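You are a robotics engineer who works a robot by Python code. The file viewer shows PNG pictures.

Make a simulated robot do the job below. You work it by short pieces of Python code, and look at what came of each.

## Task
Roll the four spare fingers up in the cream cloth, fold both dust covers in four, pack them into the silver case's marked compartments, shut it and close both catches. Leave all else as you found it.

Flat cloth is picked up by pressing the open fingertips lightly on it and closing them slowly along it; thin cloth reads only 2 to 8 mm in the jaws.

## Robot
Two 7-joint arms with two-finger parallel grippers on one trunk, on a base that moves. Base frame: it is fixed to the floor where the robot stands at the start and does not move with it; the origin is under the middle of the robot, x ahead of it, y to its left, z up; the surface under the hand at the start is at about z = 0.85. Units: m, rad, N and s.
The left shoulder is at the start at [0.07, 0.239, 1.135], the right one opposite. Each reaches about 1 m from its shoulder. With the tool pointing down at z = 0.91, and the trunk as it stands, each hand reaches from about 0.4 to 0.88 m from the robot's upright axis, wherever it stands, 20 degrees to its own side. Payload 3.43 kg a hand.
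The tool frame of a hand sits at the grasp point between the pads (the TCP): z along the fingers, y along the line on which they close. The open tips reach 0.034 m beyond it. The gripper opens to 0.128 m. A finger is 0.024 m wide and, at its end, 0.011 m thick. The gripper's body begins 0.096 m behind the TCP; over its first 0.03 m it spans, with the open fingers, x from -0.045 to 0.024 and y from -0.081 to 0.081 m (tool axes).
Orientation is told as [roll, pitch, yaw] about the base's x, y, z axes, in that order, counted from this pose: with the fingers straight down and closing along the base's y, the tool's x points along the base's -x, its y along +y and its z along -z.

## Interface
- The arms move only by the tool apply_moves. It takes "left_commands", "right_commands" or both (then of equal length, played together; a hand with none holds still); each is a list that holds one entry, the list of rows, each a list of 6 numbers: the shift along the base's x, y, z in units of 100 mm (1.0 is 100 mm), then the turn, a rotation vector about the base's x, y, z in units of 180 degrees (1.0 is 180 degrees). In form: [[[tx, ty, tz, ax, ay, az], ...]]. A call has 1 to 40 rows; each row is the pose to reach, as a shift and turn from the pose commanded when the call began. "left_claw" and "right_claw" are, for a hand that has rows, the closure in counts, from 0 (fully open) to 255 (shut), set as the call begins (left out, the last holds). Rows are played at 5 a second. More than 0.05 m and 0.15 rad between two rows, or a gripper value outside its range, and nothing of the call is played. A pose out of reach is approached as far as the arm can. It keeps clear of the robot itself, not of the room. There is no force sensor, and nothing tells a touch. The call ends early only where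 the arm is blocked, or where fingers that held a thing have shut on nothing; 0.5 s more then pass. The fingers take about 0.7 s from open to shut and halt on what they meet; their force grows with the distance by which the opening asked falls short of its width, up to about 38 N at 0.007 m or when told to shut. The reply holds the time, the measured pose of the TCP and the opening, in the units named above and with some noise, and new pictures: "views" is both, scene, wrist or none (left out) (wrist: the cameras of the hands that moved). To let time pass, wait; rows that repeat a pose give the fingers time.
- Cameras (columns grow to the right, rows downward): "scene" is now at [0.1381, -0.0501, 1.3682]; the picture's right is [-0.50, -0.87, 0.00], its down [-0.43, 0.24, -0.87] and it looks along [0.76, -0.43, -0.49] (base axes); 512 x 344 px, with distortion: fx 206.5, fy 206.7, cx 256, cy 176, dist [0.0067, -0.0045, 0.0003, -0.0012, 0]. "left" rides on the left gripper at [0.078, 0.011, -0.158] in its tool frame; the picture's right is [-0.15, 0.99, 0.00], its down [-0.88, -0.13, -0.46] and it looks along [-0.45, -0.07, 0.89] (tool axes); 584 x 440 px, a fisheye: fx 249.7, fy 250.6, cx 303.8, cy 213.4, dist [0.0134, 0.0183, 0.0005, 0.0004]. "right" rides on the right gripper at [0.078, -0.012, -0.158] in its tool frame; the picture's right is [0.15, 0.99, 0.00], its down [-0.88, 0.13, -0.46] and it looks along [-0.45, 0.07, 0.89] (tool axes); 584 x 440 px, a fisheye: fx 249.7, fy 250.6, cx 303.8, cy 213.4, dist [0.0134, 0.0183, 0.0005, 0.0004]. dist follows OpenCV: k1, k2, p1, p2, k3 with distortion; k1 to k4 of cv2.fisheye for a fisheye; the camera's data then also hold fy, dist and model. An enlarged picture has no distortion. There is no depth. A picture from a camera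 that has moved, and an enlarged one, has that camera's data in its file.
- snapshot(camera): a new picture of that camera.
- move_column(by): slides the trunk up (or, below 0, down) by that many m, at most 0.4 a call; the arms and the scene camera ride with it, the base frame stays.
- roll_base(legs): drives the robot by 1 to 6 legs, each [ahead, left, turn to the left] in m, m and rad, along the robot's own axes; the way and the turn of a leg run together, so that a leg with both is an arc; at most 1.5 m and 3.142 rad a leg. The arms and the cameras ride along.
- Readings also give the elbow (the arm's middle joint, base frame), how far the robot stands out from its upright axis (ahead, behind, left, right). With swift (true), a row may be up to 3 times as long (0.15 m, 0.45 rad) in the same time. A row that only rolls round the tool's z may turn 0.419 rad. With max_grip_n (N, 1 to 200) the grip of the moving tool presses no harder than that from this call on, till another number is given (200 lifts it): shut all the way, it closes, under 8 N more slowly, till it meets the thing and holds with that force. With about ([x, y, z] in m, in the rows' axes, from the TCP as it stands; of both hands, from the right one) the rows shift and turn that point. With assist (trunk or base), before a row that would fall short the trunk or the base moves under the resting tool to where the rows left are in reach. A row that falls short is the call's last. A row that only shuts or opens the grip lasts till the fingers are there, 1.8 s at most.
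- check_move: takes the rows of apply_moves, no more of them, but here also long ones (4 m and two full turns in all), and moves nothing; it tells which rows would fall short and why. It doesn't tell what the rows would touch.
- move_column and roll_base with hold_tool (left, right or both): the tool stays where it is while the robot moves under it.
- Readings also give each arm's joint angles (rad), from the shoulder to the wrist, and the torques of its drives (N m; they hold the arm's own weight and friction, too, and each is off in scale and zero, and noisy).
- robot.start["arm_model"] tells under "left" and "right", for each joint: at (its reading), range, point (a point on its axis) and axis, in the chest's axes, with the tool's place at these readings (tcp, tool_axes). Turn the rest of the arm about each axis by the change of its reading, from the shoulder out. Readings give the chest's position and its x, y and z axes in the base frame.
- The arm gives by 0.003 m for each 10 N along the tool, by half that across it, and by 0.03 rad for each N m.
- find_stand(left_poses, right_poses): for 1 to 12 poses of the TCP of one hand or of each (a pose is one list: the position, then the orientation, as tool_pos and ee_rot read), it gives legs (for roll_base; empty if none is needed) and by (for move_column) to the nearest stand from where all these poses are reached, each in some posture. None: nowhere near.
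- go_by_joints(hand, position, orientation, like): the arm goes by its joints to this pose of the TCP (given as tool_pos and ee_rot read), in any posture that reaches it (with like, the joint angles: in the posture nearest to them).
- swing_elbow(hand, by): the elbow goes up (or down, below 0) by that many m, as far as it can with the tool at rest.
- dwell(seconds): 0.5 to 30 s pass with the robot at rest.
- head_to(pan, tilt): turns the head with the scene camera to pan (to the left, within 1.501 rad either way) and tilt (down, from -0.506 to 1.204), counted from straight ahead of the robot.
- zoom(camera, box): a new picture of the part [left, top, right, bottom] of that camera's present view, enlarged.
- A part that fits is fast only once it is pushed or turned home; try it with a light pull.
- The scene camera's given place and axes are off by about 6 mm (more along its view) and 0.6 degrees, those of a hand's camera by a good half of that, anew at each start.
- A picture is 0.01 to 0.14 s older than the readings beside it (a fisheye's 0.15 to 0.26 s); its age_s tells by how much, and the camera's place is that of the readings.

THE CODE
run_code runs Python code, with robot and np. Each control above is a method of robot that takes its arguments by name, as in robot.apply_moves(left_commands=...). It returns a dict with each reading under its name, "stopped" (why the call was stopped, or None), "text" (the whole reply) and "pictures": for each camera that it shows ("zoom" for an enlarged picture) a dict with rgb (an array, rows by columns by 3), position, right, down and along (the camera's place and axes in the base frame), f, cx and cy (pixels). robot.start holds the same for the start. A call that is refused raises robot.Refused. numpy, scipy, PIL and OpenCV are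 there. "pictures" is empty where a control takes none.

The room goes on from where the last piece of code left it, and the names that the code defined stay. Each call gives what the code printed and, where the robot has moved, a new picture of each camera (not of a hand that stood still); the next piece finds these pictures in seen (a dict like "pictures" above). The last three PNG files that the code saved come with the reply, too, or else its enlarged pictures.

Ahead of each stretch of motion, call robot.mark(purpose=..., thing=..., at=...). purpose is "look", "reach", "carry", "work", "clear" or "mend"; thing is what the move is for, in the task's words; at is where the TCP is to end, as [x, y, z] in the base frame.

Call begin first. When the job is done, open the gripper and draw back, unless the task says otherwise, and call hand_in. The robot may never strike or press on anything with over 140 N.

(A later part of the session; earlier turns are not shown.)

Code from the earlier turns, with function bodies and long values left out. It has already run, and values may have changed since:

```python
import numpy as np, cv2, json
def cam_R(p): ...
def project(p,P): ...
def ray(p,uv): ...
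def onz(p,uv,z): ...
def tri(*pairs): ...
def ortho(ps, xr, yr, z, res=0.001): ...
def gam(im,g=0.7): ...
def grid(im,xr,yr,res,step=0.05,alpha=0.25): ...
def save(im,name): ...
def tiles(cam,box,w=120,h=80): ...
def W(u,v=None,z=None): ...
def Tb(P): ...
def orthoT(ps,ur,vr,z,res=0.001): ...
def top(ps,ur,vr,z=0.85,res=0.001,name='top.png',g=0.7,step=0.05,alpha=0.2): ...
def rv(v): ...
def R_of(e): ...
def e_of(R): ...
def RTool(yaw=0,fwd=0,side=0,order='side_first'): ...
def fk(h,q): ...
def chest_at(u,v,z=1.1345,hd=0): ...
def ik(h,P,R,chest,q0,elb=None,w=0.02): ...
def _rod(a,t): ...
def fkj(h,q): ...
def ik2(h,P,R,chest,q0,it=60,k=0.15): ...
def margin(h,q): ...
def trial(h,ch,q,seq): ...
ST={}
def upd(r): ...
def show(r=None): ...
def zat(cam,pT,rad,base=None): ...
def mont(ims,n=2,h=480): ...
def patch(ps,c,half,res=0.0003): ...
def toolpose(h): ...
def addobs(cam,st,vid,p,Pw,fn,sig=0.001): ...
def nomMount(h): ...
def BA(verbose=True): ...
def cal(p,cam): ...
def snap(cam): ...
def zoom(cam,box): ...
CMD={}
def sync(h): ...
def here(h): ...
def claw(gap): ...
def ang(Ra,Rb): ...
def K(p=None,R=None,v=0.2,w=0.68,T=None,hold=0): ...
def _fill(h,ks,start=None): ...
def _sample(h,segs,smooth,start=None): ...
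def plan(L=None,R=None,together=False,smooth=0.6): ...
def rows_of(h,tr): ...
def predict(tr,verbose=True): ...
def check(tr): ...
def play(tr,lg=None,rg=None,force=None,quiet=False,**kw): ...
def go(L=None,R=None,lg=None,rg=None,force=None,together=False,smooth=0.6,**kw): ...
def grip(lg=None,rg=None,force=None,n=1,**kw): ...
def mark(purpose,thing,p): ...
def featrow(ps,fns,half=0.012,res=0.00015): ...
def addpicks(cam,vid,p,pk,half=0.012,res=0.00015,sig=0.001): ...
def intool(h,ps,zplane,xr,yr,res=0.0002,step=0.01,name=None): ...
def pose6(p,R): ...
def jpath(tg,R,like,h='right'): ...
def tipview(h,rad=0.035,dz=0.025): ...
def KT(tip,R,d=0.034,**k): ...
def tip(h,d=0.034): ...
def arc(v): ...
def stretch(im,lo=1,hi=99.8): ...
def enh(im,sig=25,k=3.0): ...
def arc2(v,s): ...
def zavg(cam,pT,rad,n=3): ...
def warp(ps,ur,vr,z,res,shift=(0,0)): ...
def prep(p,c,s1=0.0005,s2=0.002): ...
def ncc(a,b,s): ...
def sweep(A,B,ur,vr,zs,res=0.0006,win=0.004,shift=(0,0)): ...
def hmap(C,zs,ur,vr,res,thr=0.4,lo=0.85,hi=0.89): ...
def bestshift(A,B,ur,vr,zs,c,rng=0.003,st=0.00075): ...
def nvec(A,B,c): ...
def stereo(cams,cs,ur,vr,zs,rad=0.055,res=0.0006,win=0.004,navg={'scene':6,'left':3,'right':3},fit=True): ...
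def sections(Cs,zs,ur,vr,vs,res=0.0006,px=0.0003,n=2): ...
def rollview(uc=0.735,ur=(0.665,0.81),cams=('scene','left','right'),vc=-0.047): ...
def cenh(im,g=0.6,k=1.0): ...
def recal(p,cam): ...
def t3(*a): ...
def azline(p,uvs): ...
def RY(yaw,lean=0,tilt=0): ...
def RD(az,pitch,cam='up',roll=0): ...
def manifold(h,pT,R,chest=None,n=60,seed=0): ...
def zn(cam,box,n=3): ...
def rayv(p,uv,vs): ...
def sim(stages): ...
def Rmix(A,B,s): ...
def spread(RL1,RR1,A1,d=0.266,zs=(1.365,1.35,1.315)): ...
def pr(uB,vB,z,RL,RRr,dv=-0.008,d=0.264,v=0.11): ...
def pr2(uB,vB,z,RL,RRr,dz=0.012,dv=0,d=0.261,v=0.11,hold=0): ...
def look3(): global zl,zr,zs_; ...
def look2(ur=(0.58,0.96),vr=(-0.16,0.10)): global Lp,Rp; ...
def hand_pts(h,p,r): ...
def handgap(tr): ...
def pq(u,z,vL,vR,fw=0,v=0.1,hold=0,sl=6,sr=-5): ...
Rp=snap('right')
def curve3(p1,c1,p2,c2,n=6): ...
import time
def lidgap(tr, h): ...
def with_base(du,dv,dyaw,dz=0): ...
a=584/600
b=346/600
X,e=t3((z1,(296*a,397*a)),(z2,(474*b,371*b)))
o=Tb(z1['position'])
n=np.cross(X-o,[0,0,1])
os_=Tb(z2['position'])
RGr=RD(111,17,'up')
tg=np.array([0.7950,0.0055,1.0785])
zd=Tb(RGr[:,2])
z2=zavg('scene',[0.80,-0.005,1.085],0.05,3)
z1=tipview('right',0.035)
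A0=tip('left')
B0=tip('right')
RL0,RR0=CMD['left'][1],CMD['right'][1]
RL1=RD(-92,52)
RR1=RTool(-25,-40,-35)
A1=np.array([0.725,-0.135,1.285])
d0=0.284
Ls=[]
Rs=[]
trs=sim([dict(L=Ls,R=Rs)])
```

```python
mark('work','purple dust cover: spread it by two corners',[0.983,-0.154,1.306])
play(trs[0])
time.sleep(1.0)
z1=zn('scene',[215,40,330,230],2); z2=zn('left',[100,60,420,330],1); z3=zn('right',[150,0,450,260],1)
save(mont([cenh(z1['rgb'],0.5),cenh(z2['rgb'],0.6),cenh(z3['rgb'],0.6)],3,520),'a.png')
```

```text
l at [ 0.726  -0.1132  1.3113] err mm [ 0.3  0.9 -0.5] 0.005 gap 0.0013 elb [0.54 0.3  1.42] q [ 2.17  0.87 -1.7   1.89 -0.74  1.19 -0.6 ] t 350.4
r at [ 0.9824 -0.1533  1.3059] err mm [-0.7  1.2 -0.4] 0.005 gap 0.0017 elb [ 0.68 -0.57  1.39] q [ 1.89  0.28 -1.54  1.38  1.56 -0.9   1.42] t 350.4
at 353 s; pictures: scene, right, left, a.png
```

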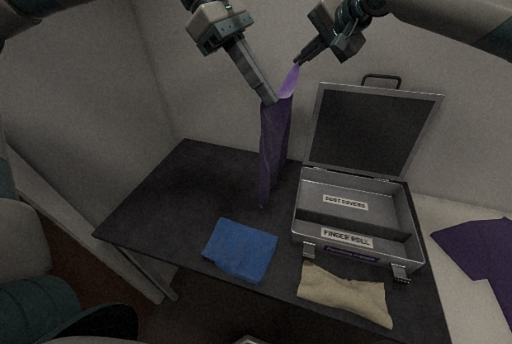

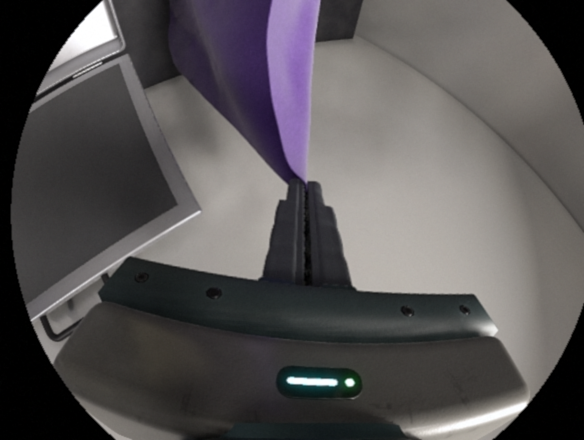

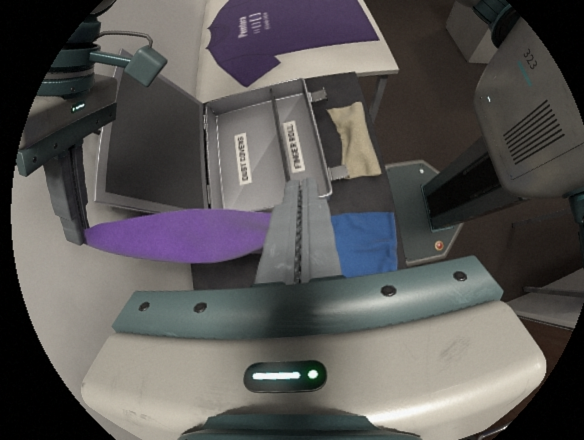

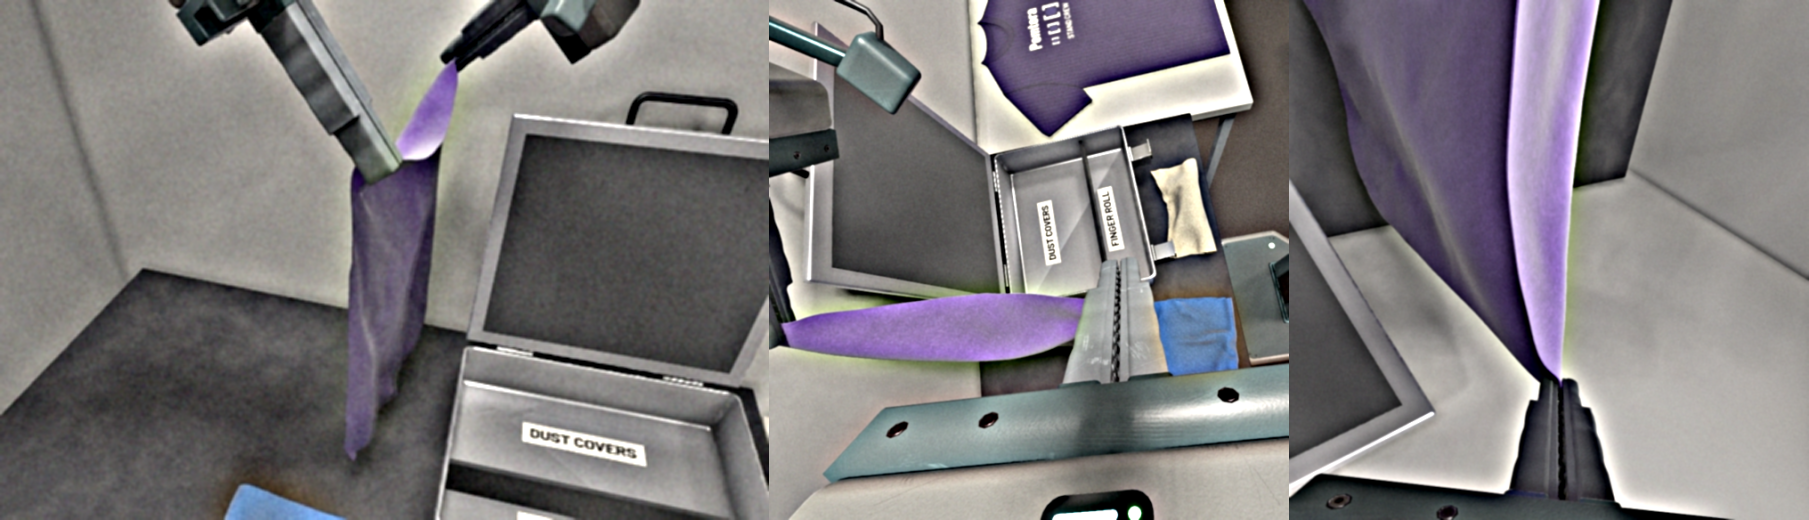

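```python
ref0=zn('scene',[280,150,440,300],3)
mark('work','purple dust cover: stand for the first fold',Tb(ST['right_tool_pos']))
r=upd(robot.roll_base(legs=[[0,0,np.radians(12)]],hold_tool='both'))
print(r['text'][:400]); show()
for h in('left','right'):
    P,R=toolpose(h); print(h,(Tb(P-CMD[h][0])*1000).round(1),round(ang(R,CMD[h][1]),3))
print(ST['robot x, y, heading'])
S=snap('scene'); uv=project(S,W([0.8,-0.39,0.92])); ref1=zn('scene',[uv[0]-100,uv[1]-70,min(511,uv[0]+110),min(343,uv[1]+90)],3)
a_=orthoT([ref0],(0.64,1.02),(-0.62,-0.18),0.923,0.0006); b_=orthoT([ref1],(0.64,1.02),(-0.62,-0.18),0.923,0.0006)
save(gam(np.dstack([a_.mean(2),b_.mean(2),b_.mean(2)]).astype(np.uint8)),'b.png')
```

```text
time_s: 355.0
left_tool_pos: [0.6925, -0.2446, 1.3114]
left_ee_rot: [0.004, 0.667, 1.356]
left_finger_gap: 0.0013
left_joint angles: [2.1, 0.597, -1.663, 1.73, -0.681, 1.185, -0.726]
left_joint torques: [24.48, -2.59, 10.75, -1.69, 0.74, -0.45, -0.37]
left_elbow: [0.546, 0.184, 1.44]
right_tool_pos: [0.938, -0.3304, 1.3062]
right_ee_rot: [0.817, -0.407, -0.565]
right_finger_gap: 0.0017
right_joint
l tcp [ 0.7255 -0.1143  1.3114] gap 0.0013 q [ 2.1   0.6  -1.66  1.73 -0.68  1.18 -0.73] elb [0.503 0.28  1.44 ]
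r tcp [ 0.9825 -0.1539  1.3062] gap 0.0017 q [ 1.93  0.58 -1.58  1.59  1.48 -0.94  1.55] elb [ 0.719 -0.593  1.389]
t 355.0 stopped None
left [-0.3 -0.2 -0.4] 0.005
right [-0.6  0.6 -0.1] 0.005
[0.1645, -0.2831, 0.031]
at 356 s; pictures: scene, b.png
```

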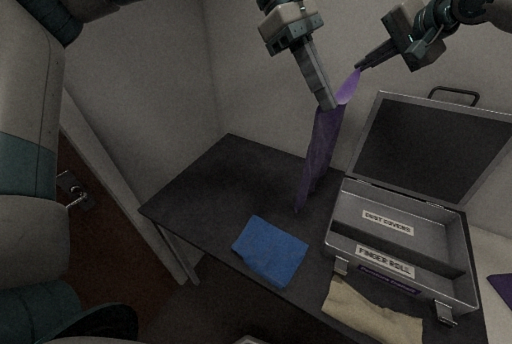

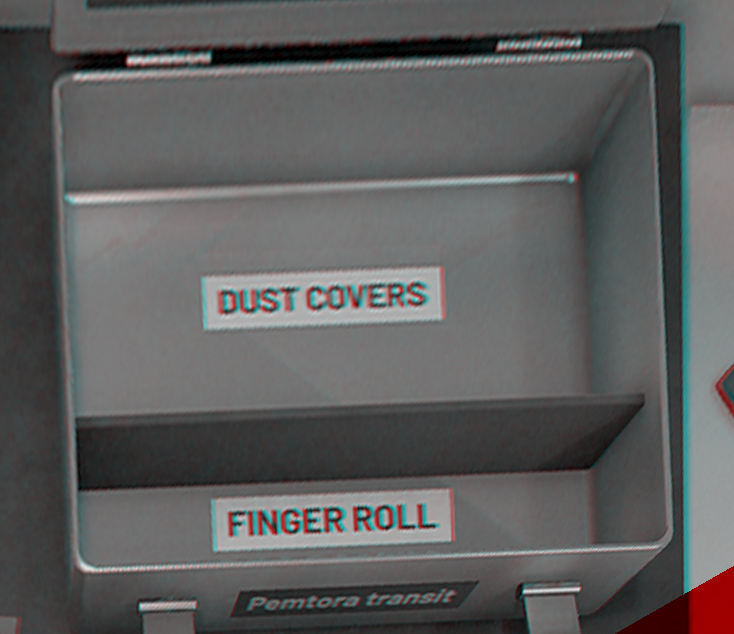

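```python
z1=zn('scene',[275,170,345,225],6); save(cenh(z1['rgb'],0.5,1.5),'b.png')
def pp(uL,v,z,RL,RR,d=0.282,dv=0,dz=0,vel=0.11,hold=0): return KT([uL,v,z],RL,v=vel,hold=hold),KT([uL+d,v+dv,z+dz],RR,v=vel,hold=hold)
def two(ks,smooth=0.4): return dict(L=[k[0] for k in ks],R=[k[1] for k in ks],smooth=smooth)
uN=0.733
ks=[pp(uN,-0.152,1.252,RD(-92,54),RTool(-23,-38,-35),vel=0.06,hold=0.4),
    pp(uN,-0.085,1.224,RD(-92,58),RTool(-20,-35,-35),vel=0.09),
    pp(uN,0.03,1.172,RD(-92,66),RTool(-12,-30,-35))]
trs=sim([two(ks)]); print(lidgap(trs[0],'right').min(),handgap(trs[0]).min())
S=snap('scene')
for z in(0.885,0.897,0.91): print(Tb(onz(S,(296,213),z)))
```

```text
0 l rows 18 err 0.000 margin 0.62(q6) elb vmax 0.34 zmin 1.38 q [ 1.98  0.79 -1.72  1.74 -0.95  1.39 -0.88]
0 r rows 18 err 0.000 margin 0.60(q2) elb vmax -0.43 zmin 1.32 q [ 1.72  0.2  -1.53  1.18  1.46 -0.94  1.31]
   arms min dist 0.196  tips dist 0.276..0.282
0.051 0.116
[ 0.7602 -0.1122  0.885 ]
[ 0.7515 -0.1139  0.897 ]
[ 0.7422 -0.1157  0.91  ]
at 356 s; pictures: b.png
```

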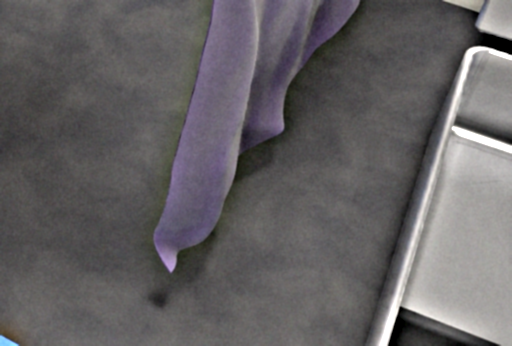

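```python
uN=0.727
ks=[pp(uN,-0.152,1.252,RD(-92,54),RTool(-23,-38,-35),vel=0.06,hold=0.4),
    pp(uN,-0.085,1.224,RD(-92,58),RTool(-20,-35,-35),vel=0.09),
    pp(uN,0.03,1.172,RD(-92,66),RTool(-12,-30,-35))]
trs=sim([two(ks)])
mark('work','purple dust cover: first fold',[0.727,0.044,1.203])
play(trs[0])
zs_=zavg('scene',[0.87,-0.06,0.90],0.19,4)
im1=top([zs_],(0.66,1.09),(-0.24,0.14),0.853,0.0007,None,g=0.55)
save(mont([im1,cenh(zs_['rgb'],0.5,1.5)],3,614),'a.png')
```

```text
0 l rows 17 err 0.000 margin 0.62(q6) elb vmax 0.35 zmin 1.38 q [ 1.98  0.8  -1.72  1.77 -0.95  1.38 -0.87]
0 r rows 17 err 0.000 margin 0.60(q2) elb vmax -0.43 zmin 1.32 q [ 1.73  0.2  -1.54  1.21  1.45 -0.93  1.34]
   arms min dist 0.196  tips dist 0.276..0.282
l at [0.7266 0.0449 1.2026] err mm [-0.9  1.  -0.5] 0.005 gap 0.0013 elb [0.46 0.34 1.4 ] q [ 2.05  0.8  -1.82  1.78 -0.9   1.34 -0.9 ] t 359.8
r at [0.9943 0.0123 1.1959] err mm [-0.8  1.8 -0.2] 0.002 gap 0.0017 elb [ 0.75 -0.43  1.34] q [ 1.77  0.2  -1.61  1.23  1.49 -0.89  1.36] t 359.8
at 360 s; pictures: scene, right, left, a.png
```

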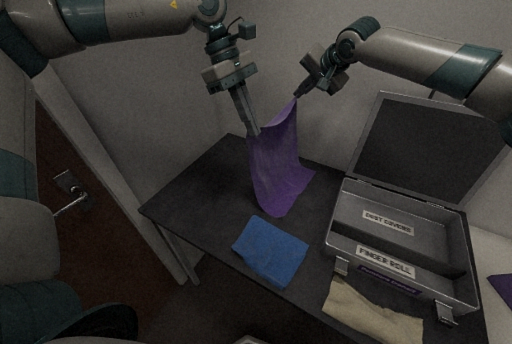

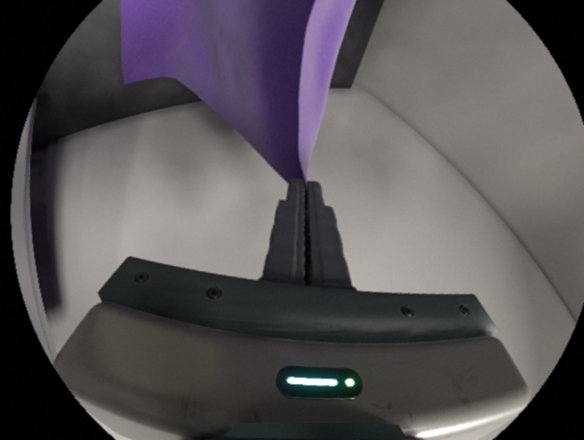

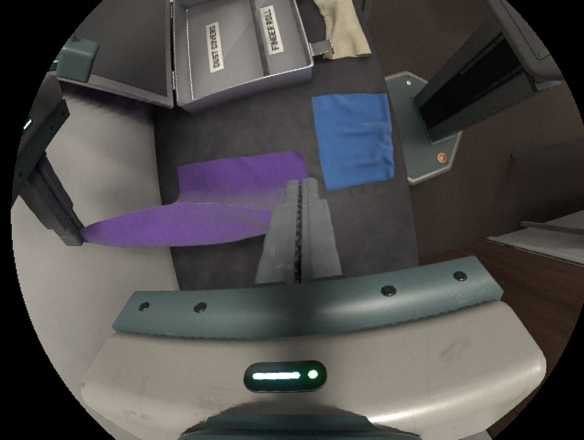

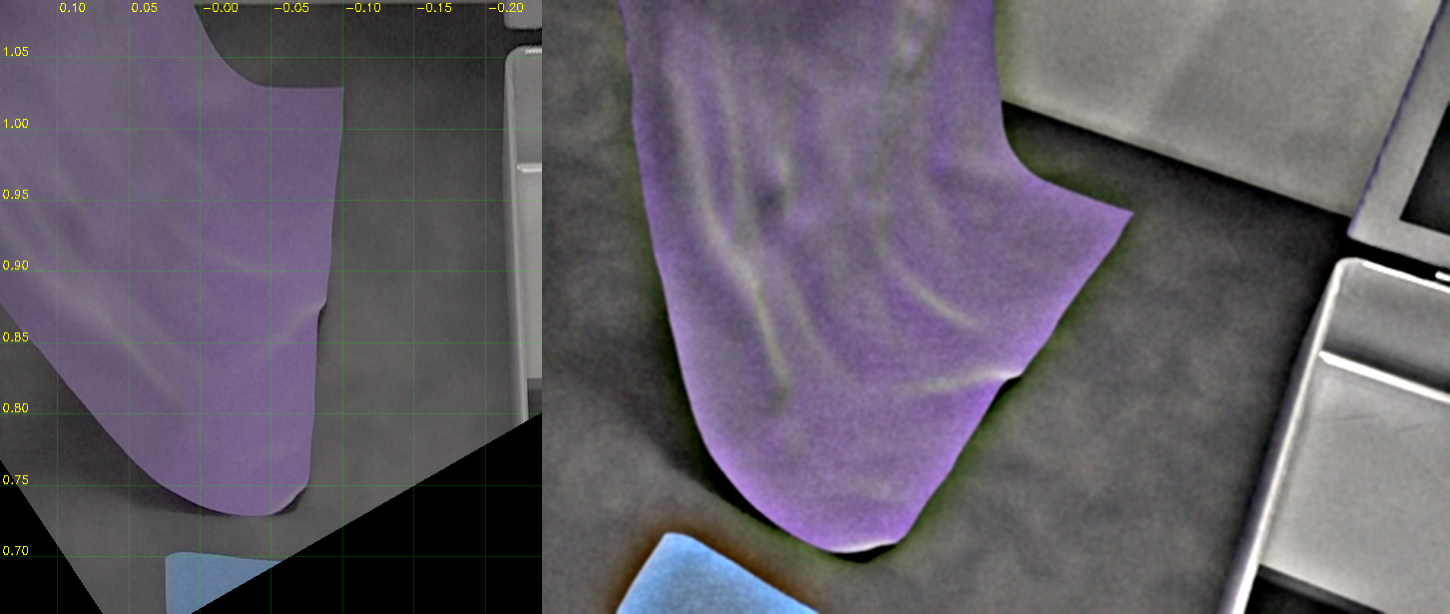

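```python
z1=zavg('scene',[0.74,-0.06,0.856],0.04,10); z2=zavg('left',[0.74,-0.06,0.856],0.04,3)
save(mont([cenh(z1['rgb'],0.5,1.5),cenh(z2['rgb'],0.5,1.5)],3,500),'b.png')
```

```text
at 360 s; pictures: b.png
```

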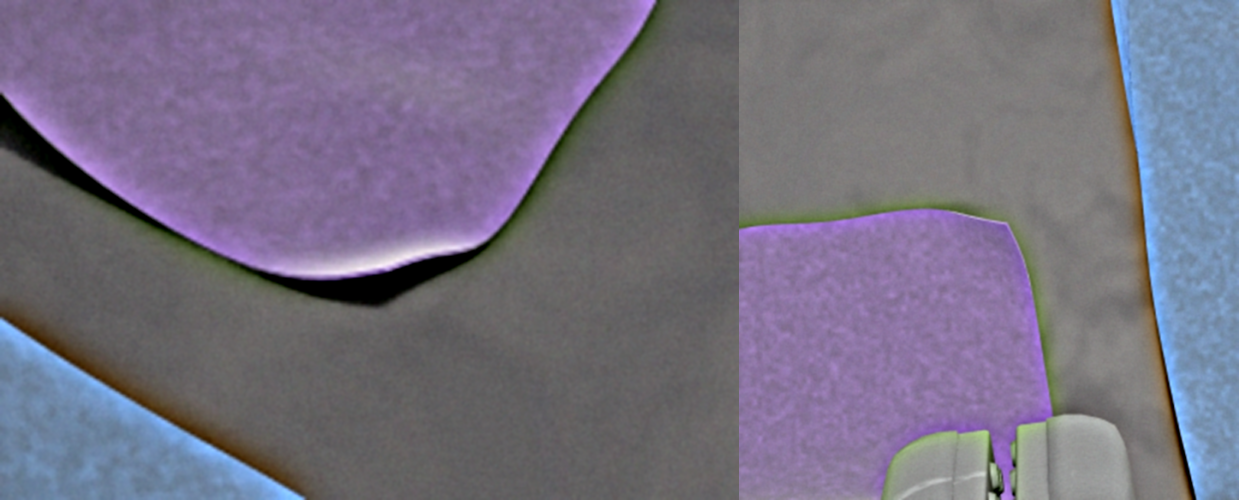

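View /workdir/runs/start0/b.png

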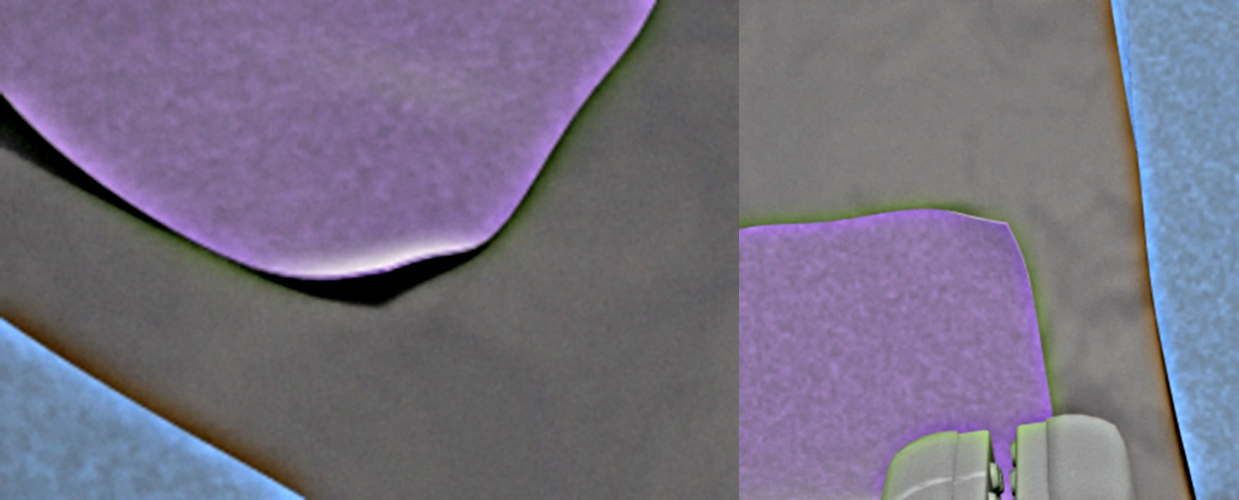

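```python
ks=[pp(0.730,0.125,1.065,RTool(86,-2,0),RTool(-12,-25,-38),d=0.283,dv=-0.015),
    pp(0.733,0.150,1.002,RTool(85,-3,-8),RTool(-14,-22,-38),d=0.283,dv=-0.020,vel=0.1)]
trs=sim([two(ks)]); print(handgap(trs[0]).min())
mark('work','purple dust cover: first fold',[0.731,0.145,1.036])
play(trs[0])
zs_=zavg('scene',[0.87,0.02,0.90],0.2,4); Lp=snap('left')
im1=top([zs_],(0.66,1.09),(-0.16,0.22),0.853,0.0007,None,g=0.55); im2=top([Lp],(0.66,1.09),(-0.16,0.22),0.853,0.0007,None,g=0.55)
save(mont([im1,im2,cenh(zs_['rgb'],0.5,1.5)],3,560),'a.png')
```

```text
0 l rows 12 err 0.000 margin 0.57(q3) elb vmax 0.35 zmin 1.35 q [ 1.9   0.77 -1.99  1.92 -1.54  1.4  -0.75]
0 r rows 12 err 0.000 margin 0.31(q2) elb vmax -0.30 zmin 1.21 q [ 1.47 -0.09 -1.5   0.71  1.55 -0.8   1.07]
   arms min dist 0.178  tips dist 0.282..0.284
0.089
l at [0.7302 0.1467 1.0353] err mm [-1.   1.5 -0.3] 0.007 gap 0.0013 elb [0.48 0.33 1.38] q [ 1.99  0.75 -2.11  1.94 -1.5   1.31 -0.75] t 363.2
r at [1.0057 0.1112 1.0262] err mm [-0.3  2.2 -0.6] 0.006 gap 0.0017 elb [ 0.73 -0.31  1.22] q [ 1.5  -0.09 -1.57  0.74  1.6  -0.77  1.1 ] t 363.2
at 364 s; pictures: scene, right, left, a.png
```

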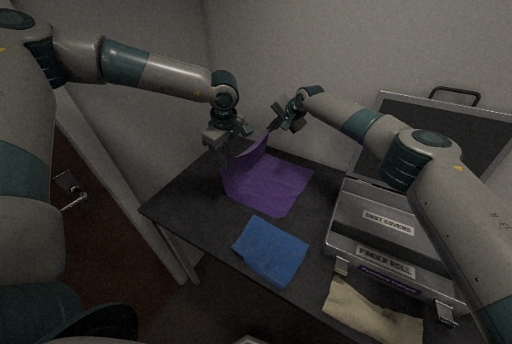

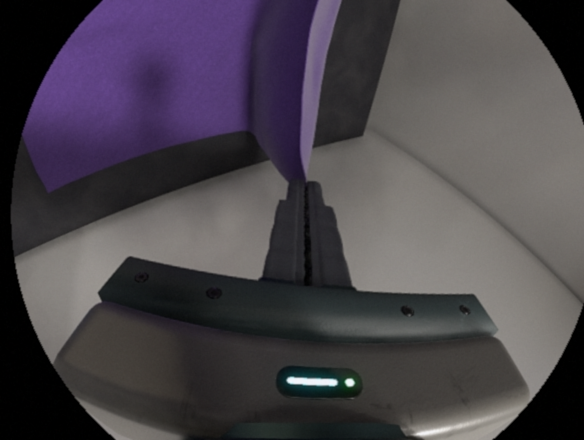

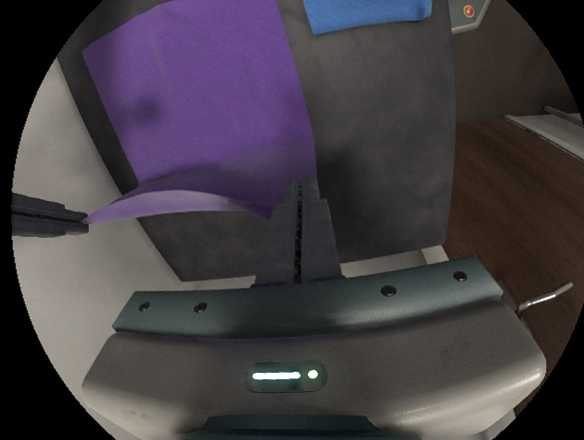

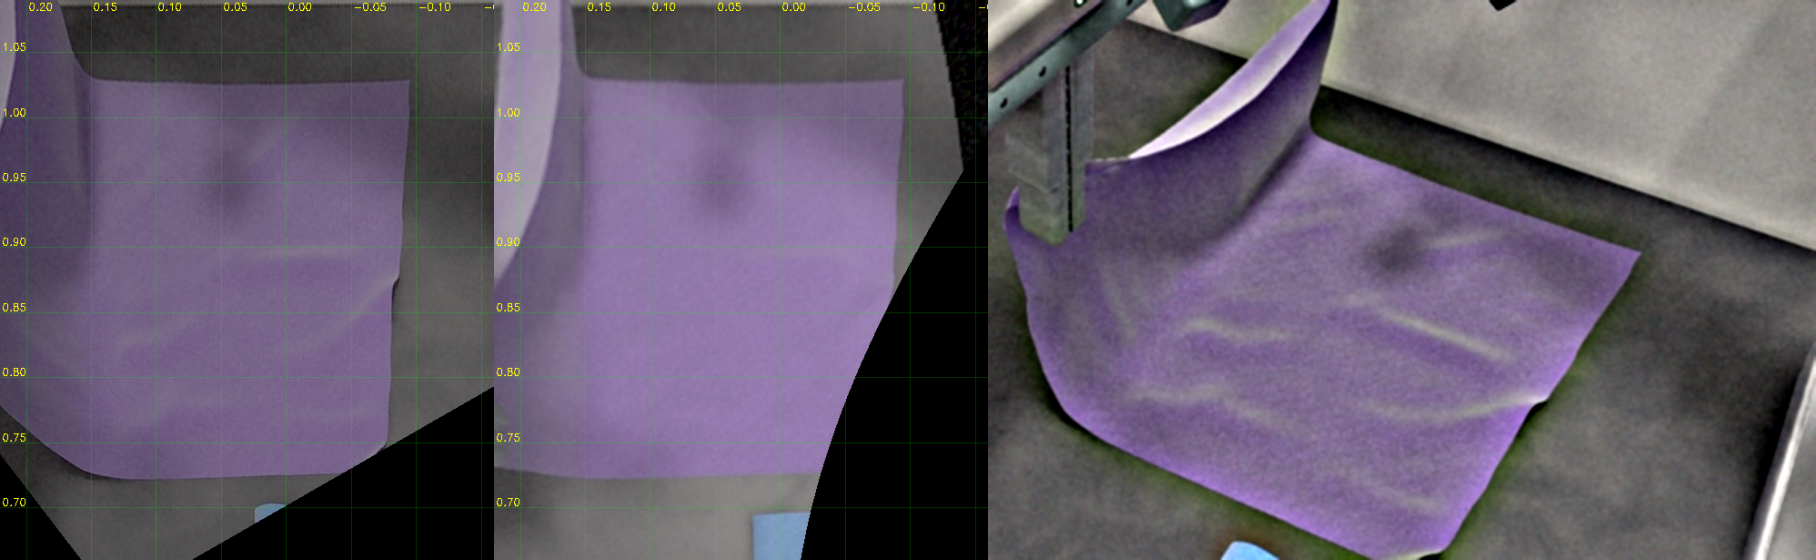

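```python
ks=[pp(0.733,0.080,0.980,RTool(86,-4,-12),RTool(-15,-21,-30),d=0.286,dv=-0.020,dz=0.004,vel=0.1),
    pp(0.732,0.0,0.897,RTool(87,-5,-17),RTool(-17,-19,-18),d=0.288,dv=-0.019,dz=0.003),
    pp(0.732,-0.038,0.867,RTool(87,-5,-20),RTool(-18,-18,-13),d=0.289,dv=-0.018,dz=0.001,vel=0.08)]
trs=sim([two(ks)]); print(handgap(trs[0]).min(),lidgap(trs[0],'right').min())
mark('work','purple dust cover: first fold',[0.729,-0.05,0.899])
play(trs[0])
def look2(ur=(0.68,1.07),vr=(-0.13,0.17),z=0.855):
    global Rp,Lp,zs_
    Rp=snap('right'); Lp=snap('left'); zs_=zavg('scene',[np.mean(ur),np.mean(vr),0.86],0.2,3)
    ims=[top([p],ur,vr,z,0.0007,None,g=0.55) for p in(Rp,Lp,zs_)]
    save(mont(ims,3,ims[0].shape[0]),'b.png')
look2()
```

```text
0 l rows 15 err 0.000 margin 0.47(q3) elb vmax 0.33 zmin 1.27 q [ 1.65  0.23 -2.05  1.86 -1.77  1.45 -0.15]
0 r rows 15 err 0.000 margin 0.32(q2) elb vmax -0.31 zmin 1.19 q [ 1.42  0.11 -1.7   0.95  1.35 -1.02  1.41]
   arms min dist 0.170  tips dist 0.284..0.290
0.051 0.026
l at [ 0.7286 -0.049   0.8987] err mm [-0.6  0.6 -0.1] 0.009 gap 0.0013 elb [0.63 0.15 1.3 ] q [ 1.73  0.2  -2.15  1.88 -1.72  1.33 -0.12] t 367.0
r at [ 1.01   -0.0628  0.8995] err mm [-0.8  0.8 -0. ] 0.007 gap 0.0017 elb [ 0.75 -0.39  1.21] q [ 1.48  0.1  -1.82  0.97  1.44 -0.96  1.43] t 367.0
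at 367 s; pictures: scene, right, left, b.png
```

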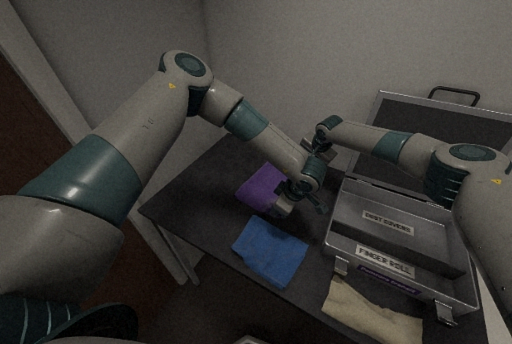

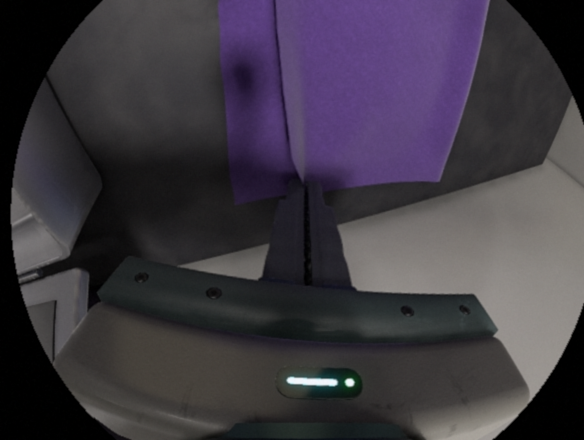

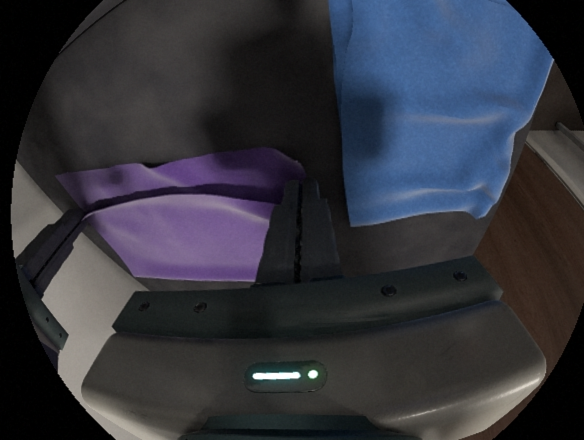

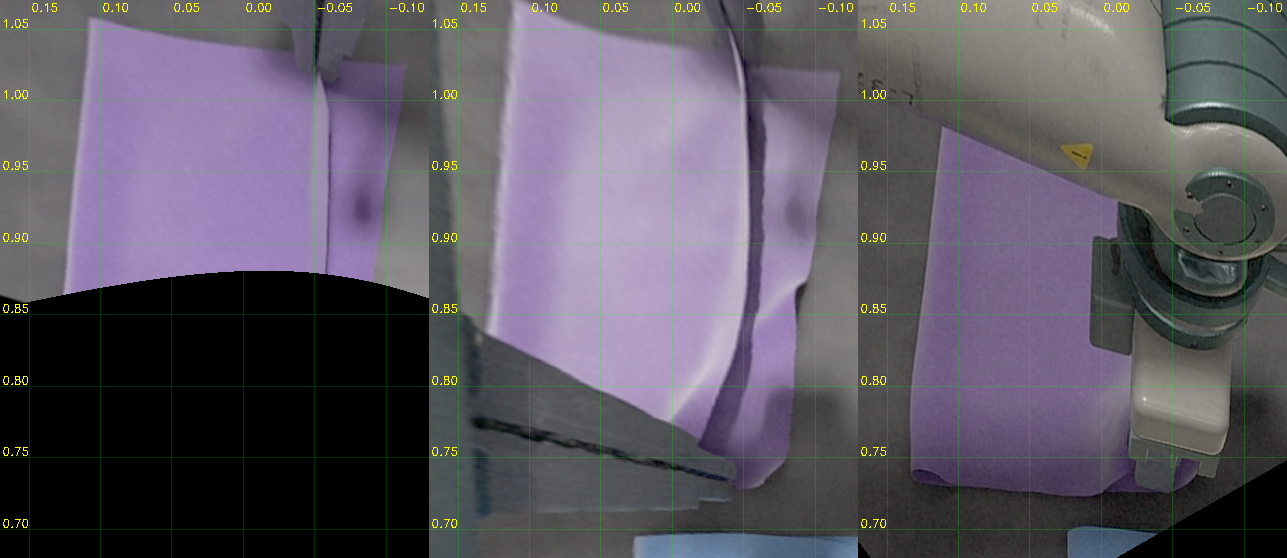

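```python
tl,tr_=tip('left'),tip('right'); Rl,Rr=CMD['left'][1],CMD['right'][1]
go(L=[KT(tl+[-0.001,-0.008,-0.002],Rl,v=0.05)],R=[KT(tr_+[0.0,-0.018,-0.002],Rr,v=0.05)],together=True,smooth=0.2)
tl,tr_=tip('left'),tip('right')
mark('clear','purple dust cover: held corners',[0.735,-0.07,0.965])
st=dict(L=[KT(tl+[0,0,0.001],Rl,T=0.5),KT(tl+[0.0,-0.012,0.012],Rl,v=0.06),KT(tl+[0.005,-0.008,0.07],RTool(87,-3,-10),v=0.12)],
   R=[KT(tr_+[0,0,0.001],Rr,T=0.5),KT(tr_+[0.002,-0.012,0.008],Rr,v=0.06),KT(tr_+[-0.003,-0.010,0.07],RTool(-12,-18,-10),v=0.12)],smooth=0.4)
trs=sim([st]); print(handgap(trs[0]).min(),lidgap(trs[0],'right').min())
assert lidgap(trs[0],'right').min()>0.004
play(trs[0],lg=0.022,rg=0.022,force=200)
look2()
```

```text
l at [ 0.7277 -0.0564  0.8966] err mm [-0.5  1.2 -0.2] 0.011 gap 0.0013 elb [0.64 0.14 1.3 ] q [ 1.72  0.18 -2.15  1.88 -1.72  1.34 -0.11] t 368.9
r at [ 1.0096 -0.08    0.8975] err mm [-1.2  1.7 -0. ] 0.007 gap 0.0017 elb [ 0.75 -0.41  1.21] q [ 1.48  0.15 -1.82  1.02  1.43 -0.96  1.45] t 368.9
0 l rows 9 err 0.000 margin 0.43(q3) elb vmax 0.20 zmin 1.29 q [ 1.76  0.32 -1.96  1.9  -1.6   1.37 -0.27]
0 r rows 9 err 0.000 margin 0.55(q2) elb vmax -0.40 zmin 1.20 q [ 1.55  0.17 -1.73  1.08  1.41 -1.12  1.36]
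   arms min dist 0.161  tips dist 0.284..0.293
0.042 0.004
Traceback (most recent call last):
  File "code165", line 8, in <module>
    assert lidgap(trs[0],'right').min()>0.004
           ^^^^^^^^^^^^^^^^^^^^^^^^^^^^^^^^^^
AssertionError
at 369 s; pictures: scene, right, left
```

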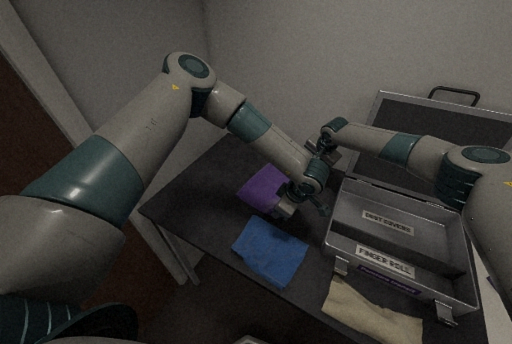

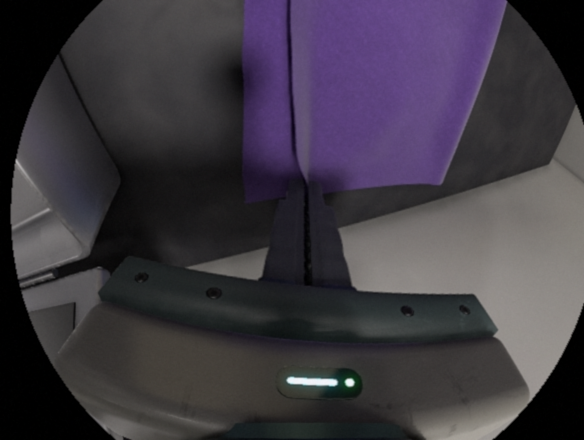

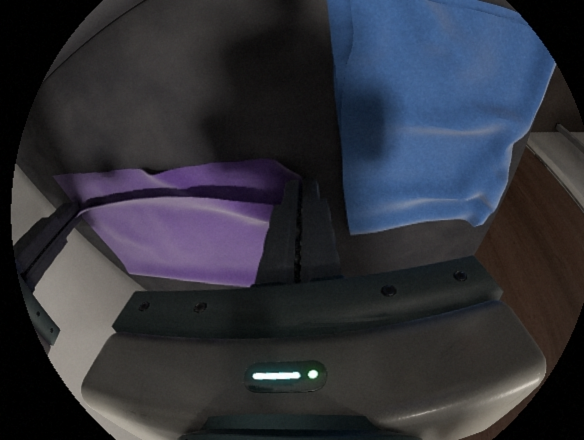

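```python
look2((0.68,1.07),(-0.15,0.15))
```

```text
at 369 s; pictures: b.png
```

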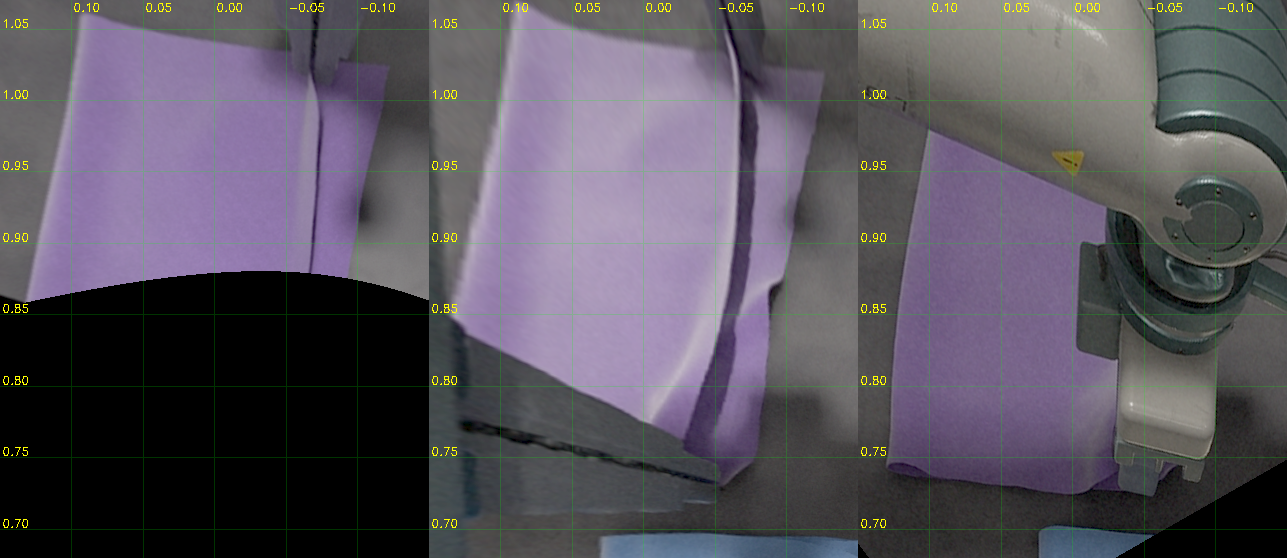

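View /workdir/runs/start0/b.png

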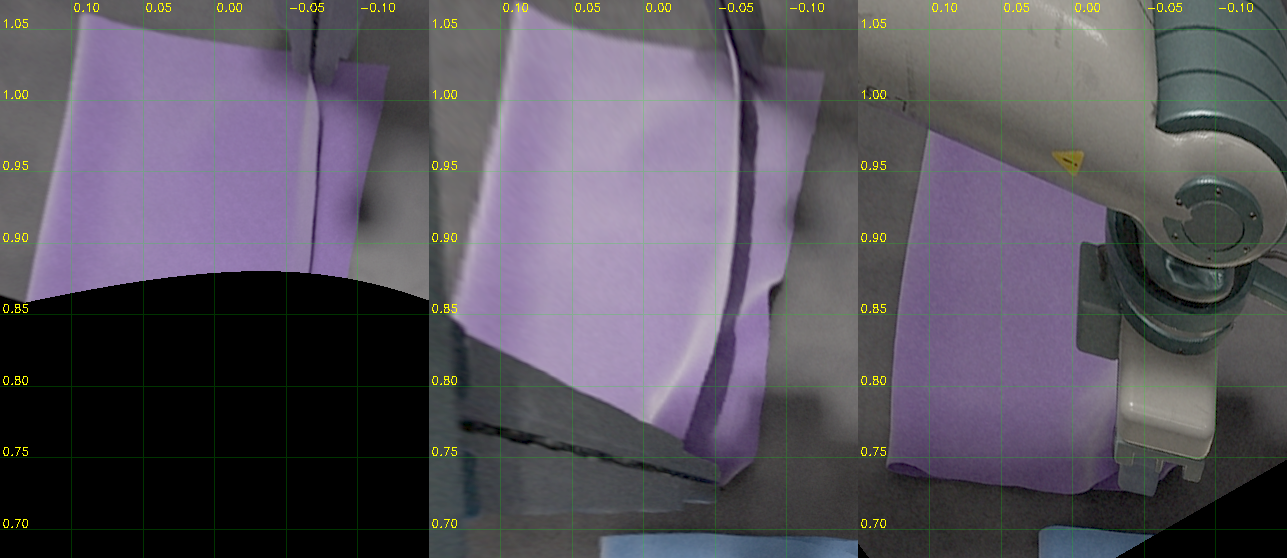

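```python
tl,tr_=tip('left'),tip('right'); Rl=CMD['left'][1]; Rr=RTool(-18,-20,-4)
s1=dict(R=[KT(tr_+[0.0,-0.012,-0.001],Rr,v=0.04)],smooth=0.2); tr_=tr_+[0.0,-0.012,-0.001]
s2=dict(L=[KT(tl+[0,0,0.001],Rl,T=0.5),KT(tl+[0.0,-0.012,0.012],Rl,v=0.06),KT(tl+[0.005,-0.008,0.07],RTool(87,-5,-8),v=0.12)],
   R=[KT(tr_+[0,0,0.001],Rr,T=0.5),KT(tr_+[0.0,-0.010,0.010],Rr,v=0.06),KT(tr_+[-0.008,-0.004,0.07],RTool(-8,-18,-3),v=0.12)],smooth=0.4)
trs=sim([s1,s2]); g=[lidgap(t,'right').min() for t in trs]; print(g,handgap(trs[1]).min())
assert min(g)>0.012
play(trs[0]); play(trs[1],lg=0.022,rg=0.022,force=200)
look2((0.68,1.07),(-0.15,0.15))
```

```text
0 r rows 3 err 0.000 margin 0.48(q2) elb vmax -0.38 zmin 1.21 q [ 1.49  0.08 -1.85  0.97  1.35 -1.08  1.52]
1 l rows 9 err 0.000 margin 0.43(q3) elb vmax 0.21 zmin 1.29 q [ 1.75  0.35 -1.95  1.94 -1.64  1.33 -0.25]
1 r rows 9 err 0.000 margin 0.48(q2) elb vmax -0.38 zmin 1.21 q [ 1.55  0.11 -1.74  1.03  1.37 -1.24  1.32]
   arms min dist 0.159  tips dist 0.279..0.293
[np.float64(0.014), np.float64(0.016)] 0.042
r at [ 1.0083 -0.0864  0.8971] err mm [-1.1  2.   0.2] 0.003 gap 0.0017 elb [ 0.75 -0.38  1.22] q [ 1.52  0.08 -1.91  0.99  1.4  -1.05  1.54] t 370.1
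l at [ 0.7333 -0.0572  0.9677] err mm [ 0.2  1.5 -0.8] 0.003 gap 0.0224 elb [0.6  0.2  1.34] q [ 1.82  0.34 -2.04  1.96 -1.61  1.25 -0.24] t 372.5
r at [ 1.0018 -0.0901  0.9666] err mm [-0.7  1.6 -0.7] 0.006 gap 0.0218 elb [ 0.75 -0.39  1.26] q [ 1.61  0.1  -1.86  1.04  1.47 -1.17  1.34] t 372.5
at 373 s; pictures: scene, right, left, b.png
```

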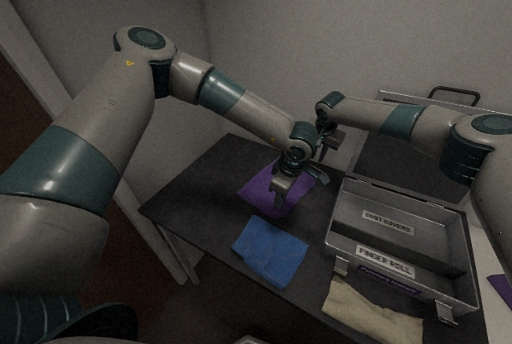

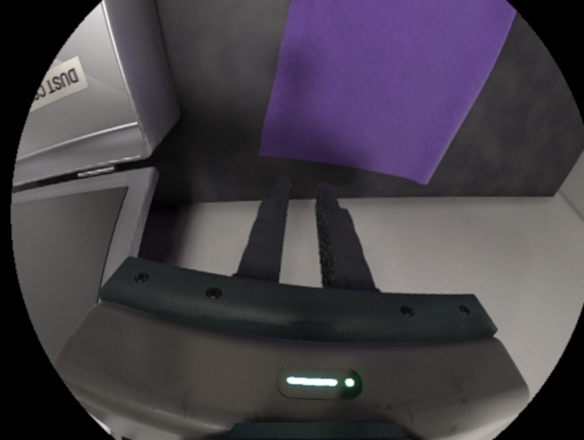

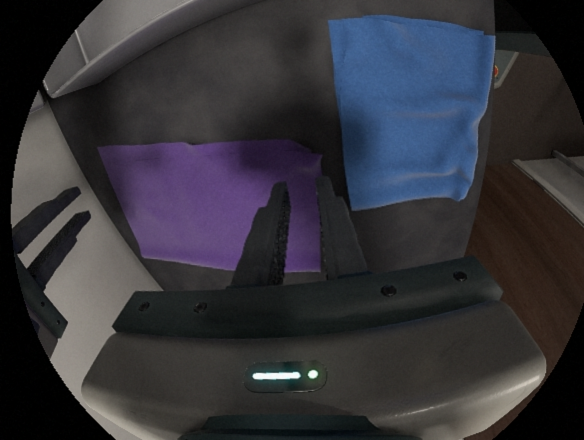

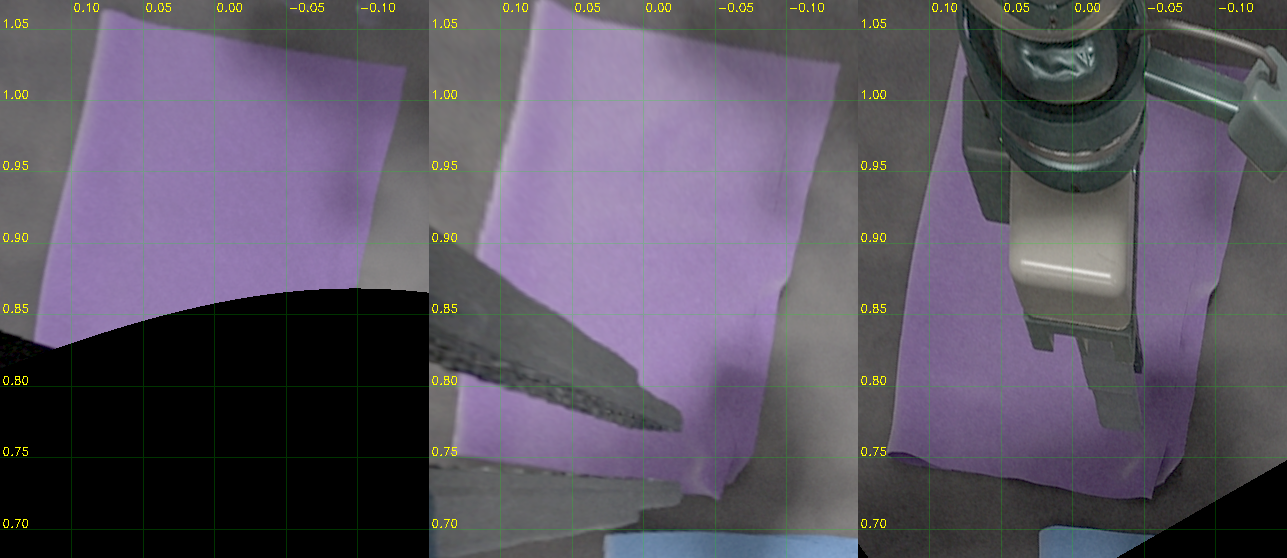

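```python
z1=zavg('left',[0.745,-0.06,0.856],0.035,3); z2=zavg('left',[0.875,-0.09,0.856],0.045,3); z3=zavg('right',[1.01,-0.115,0.856],0.035,3); z4=zavg('scene',[0.745,-0.06,0.856],0.035,8)
save(mont([cenh(z['rgb'],0.5,2.5) for z in(z1,z2,z3,z4)],2,460),'a.png')
zz=zavg('left',[0.875,-0.09,0.856],0.07,3)
im=grid(cenh(orthoT([zz],(0.81,0.94),(-0.13,-0.05),0.8535,0.0002),0.5,3),(0.81,0.94),(-0.13,-0.05),0.0002,0.01,0.15); save(im,'b.png')
```

```text
at 373 s; pictures: a.png, b.png
```

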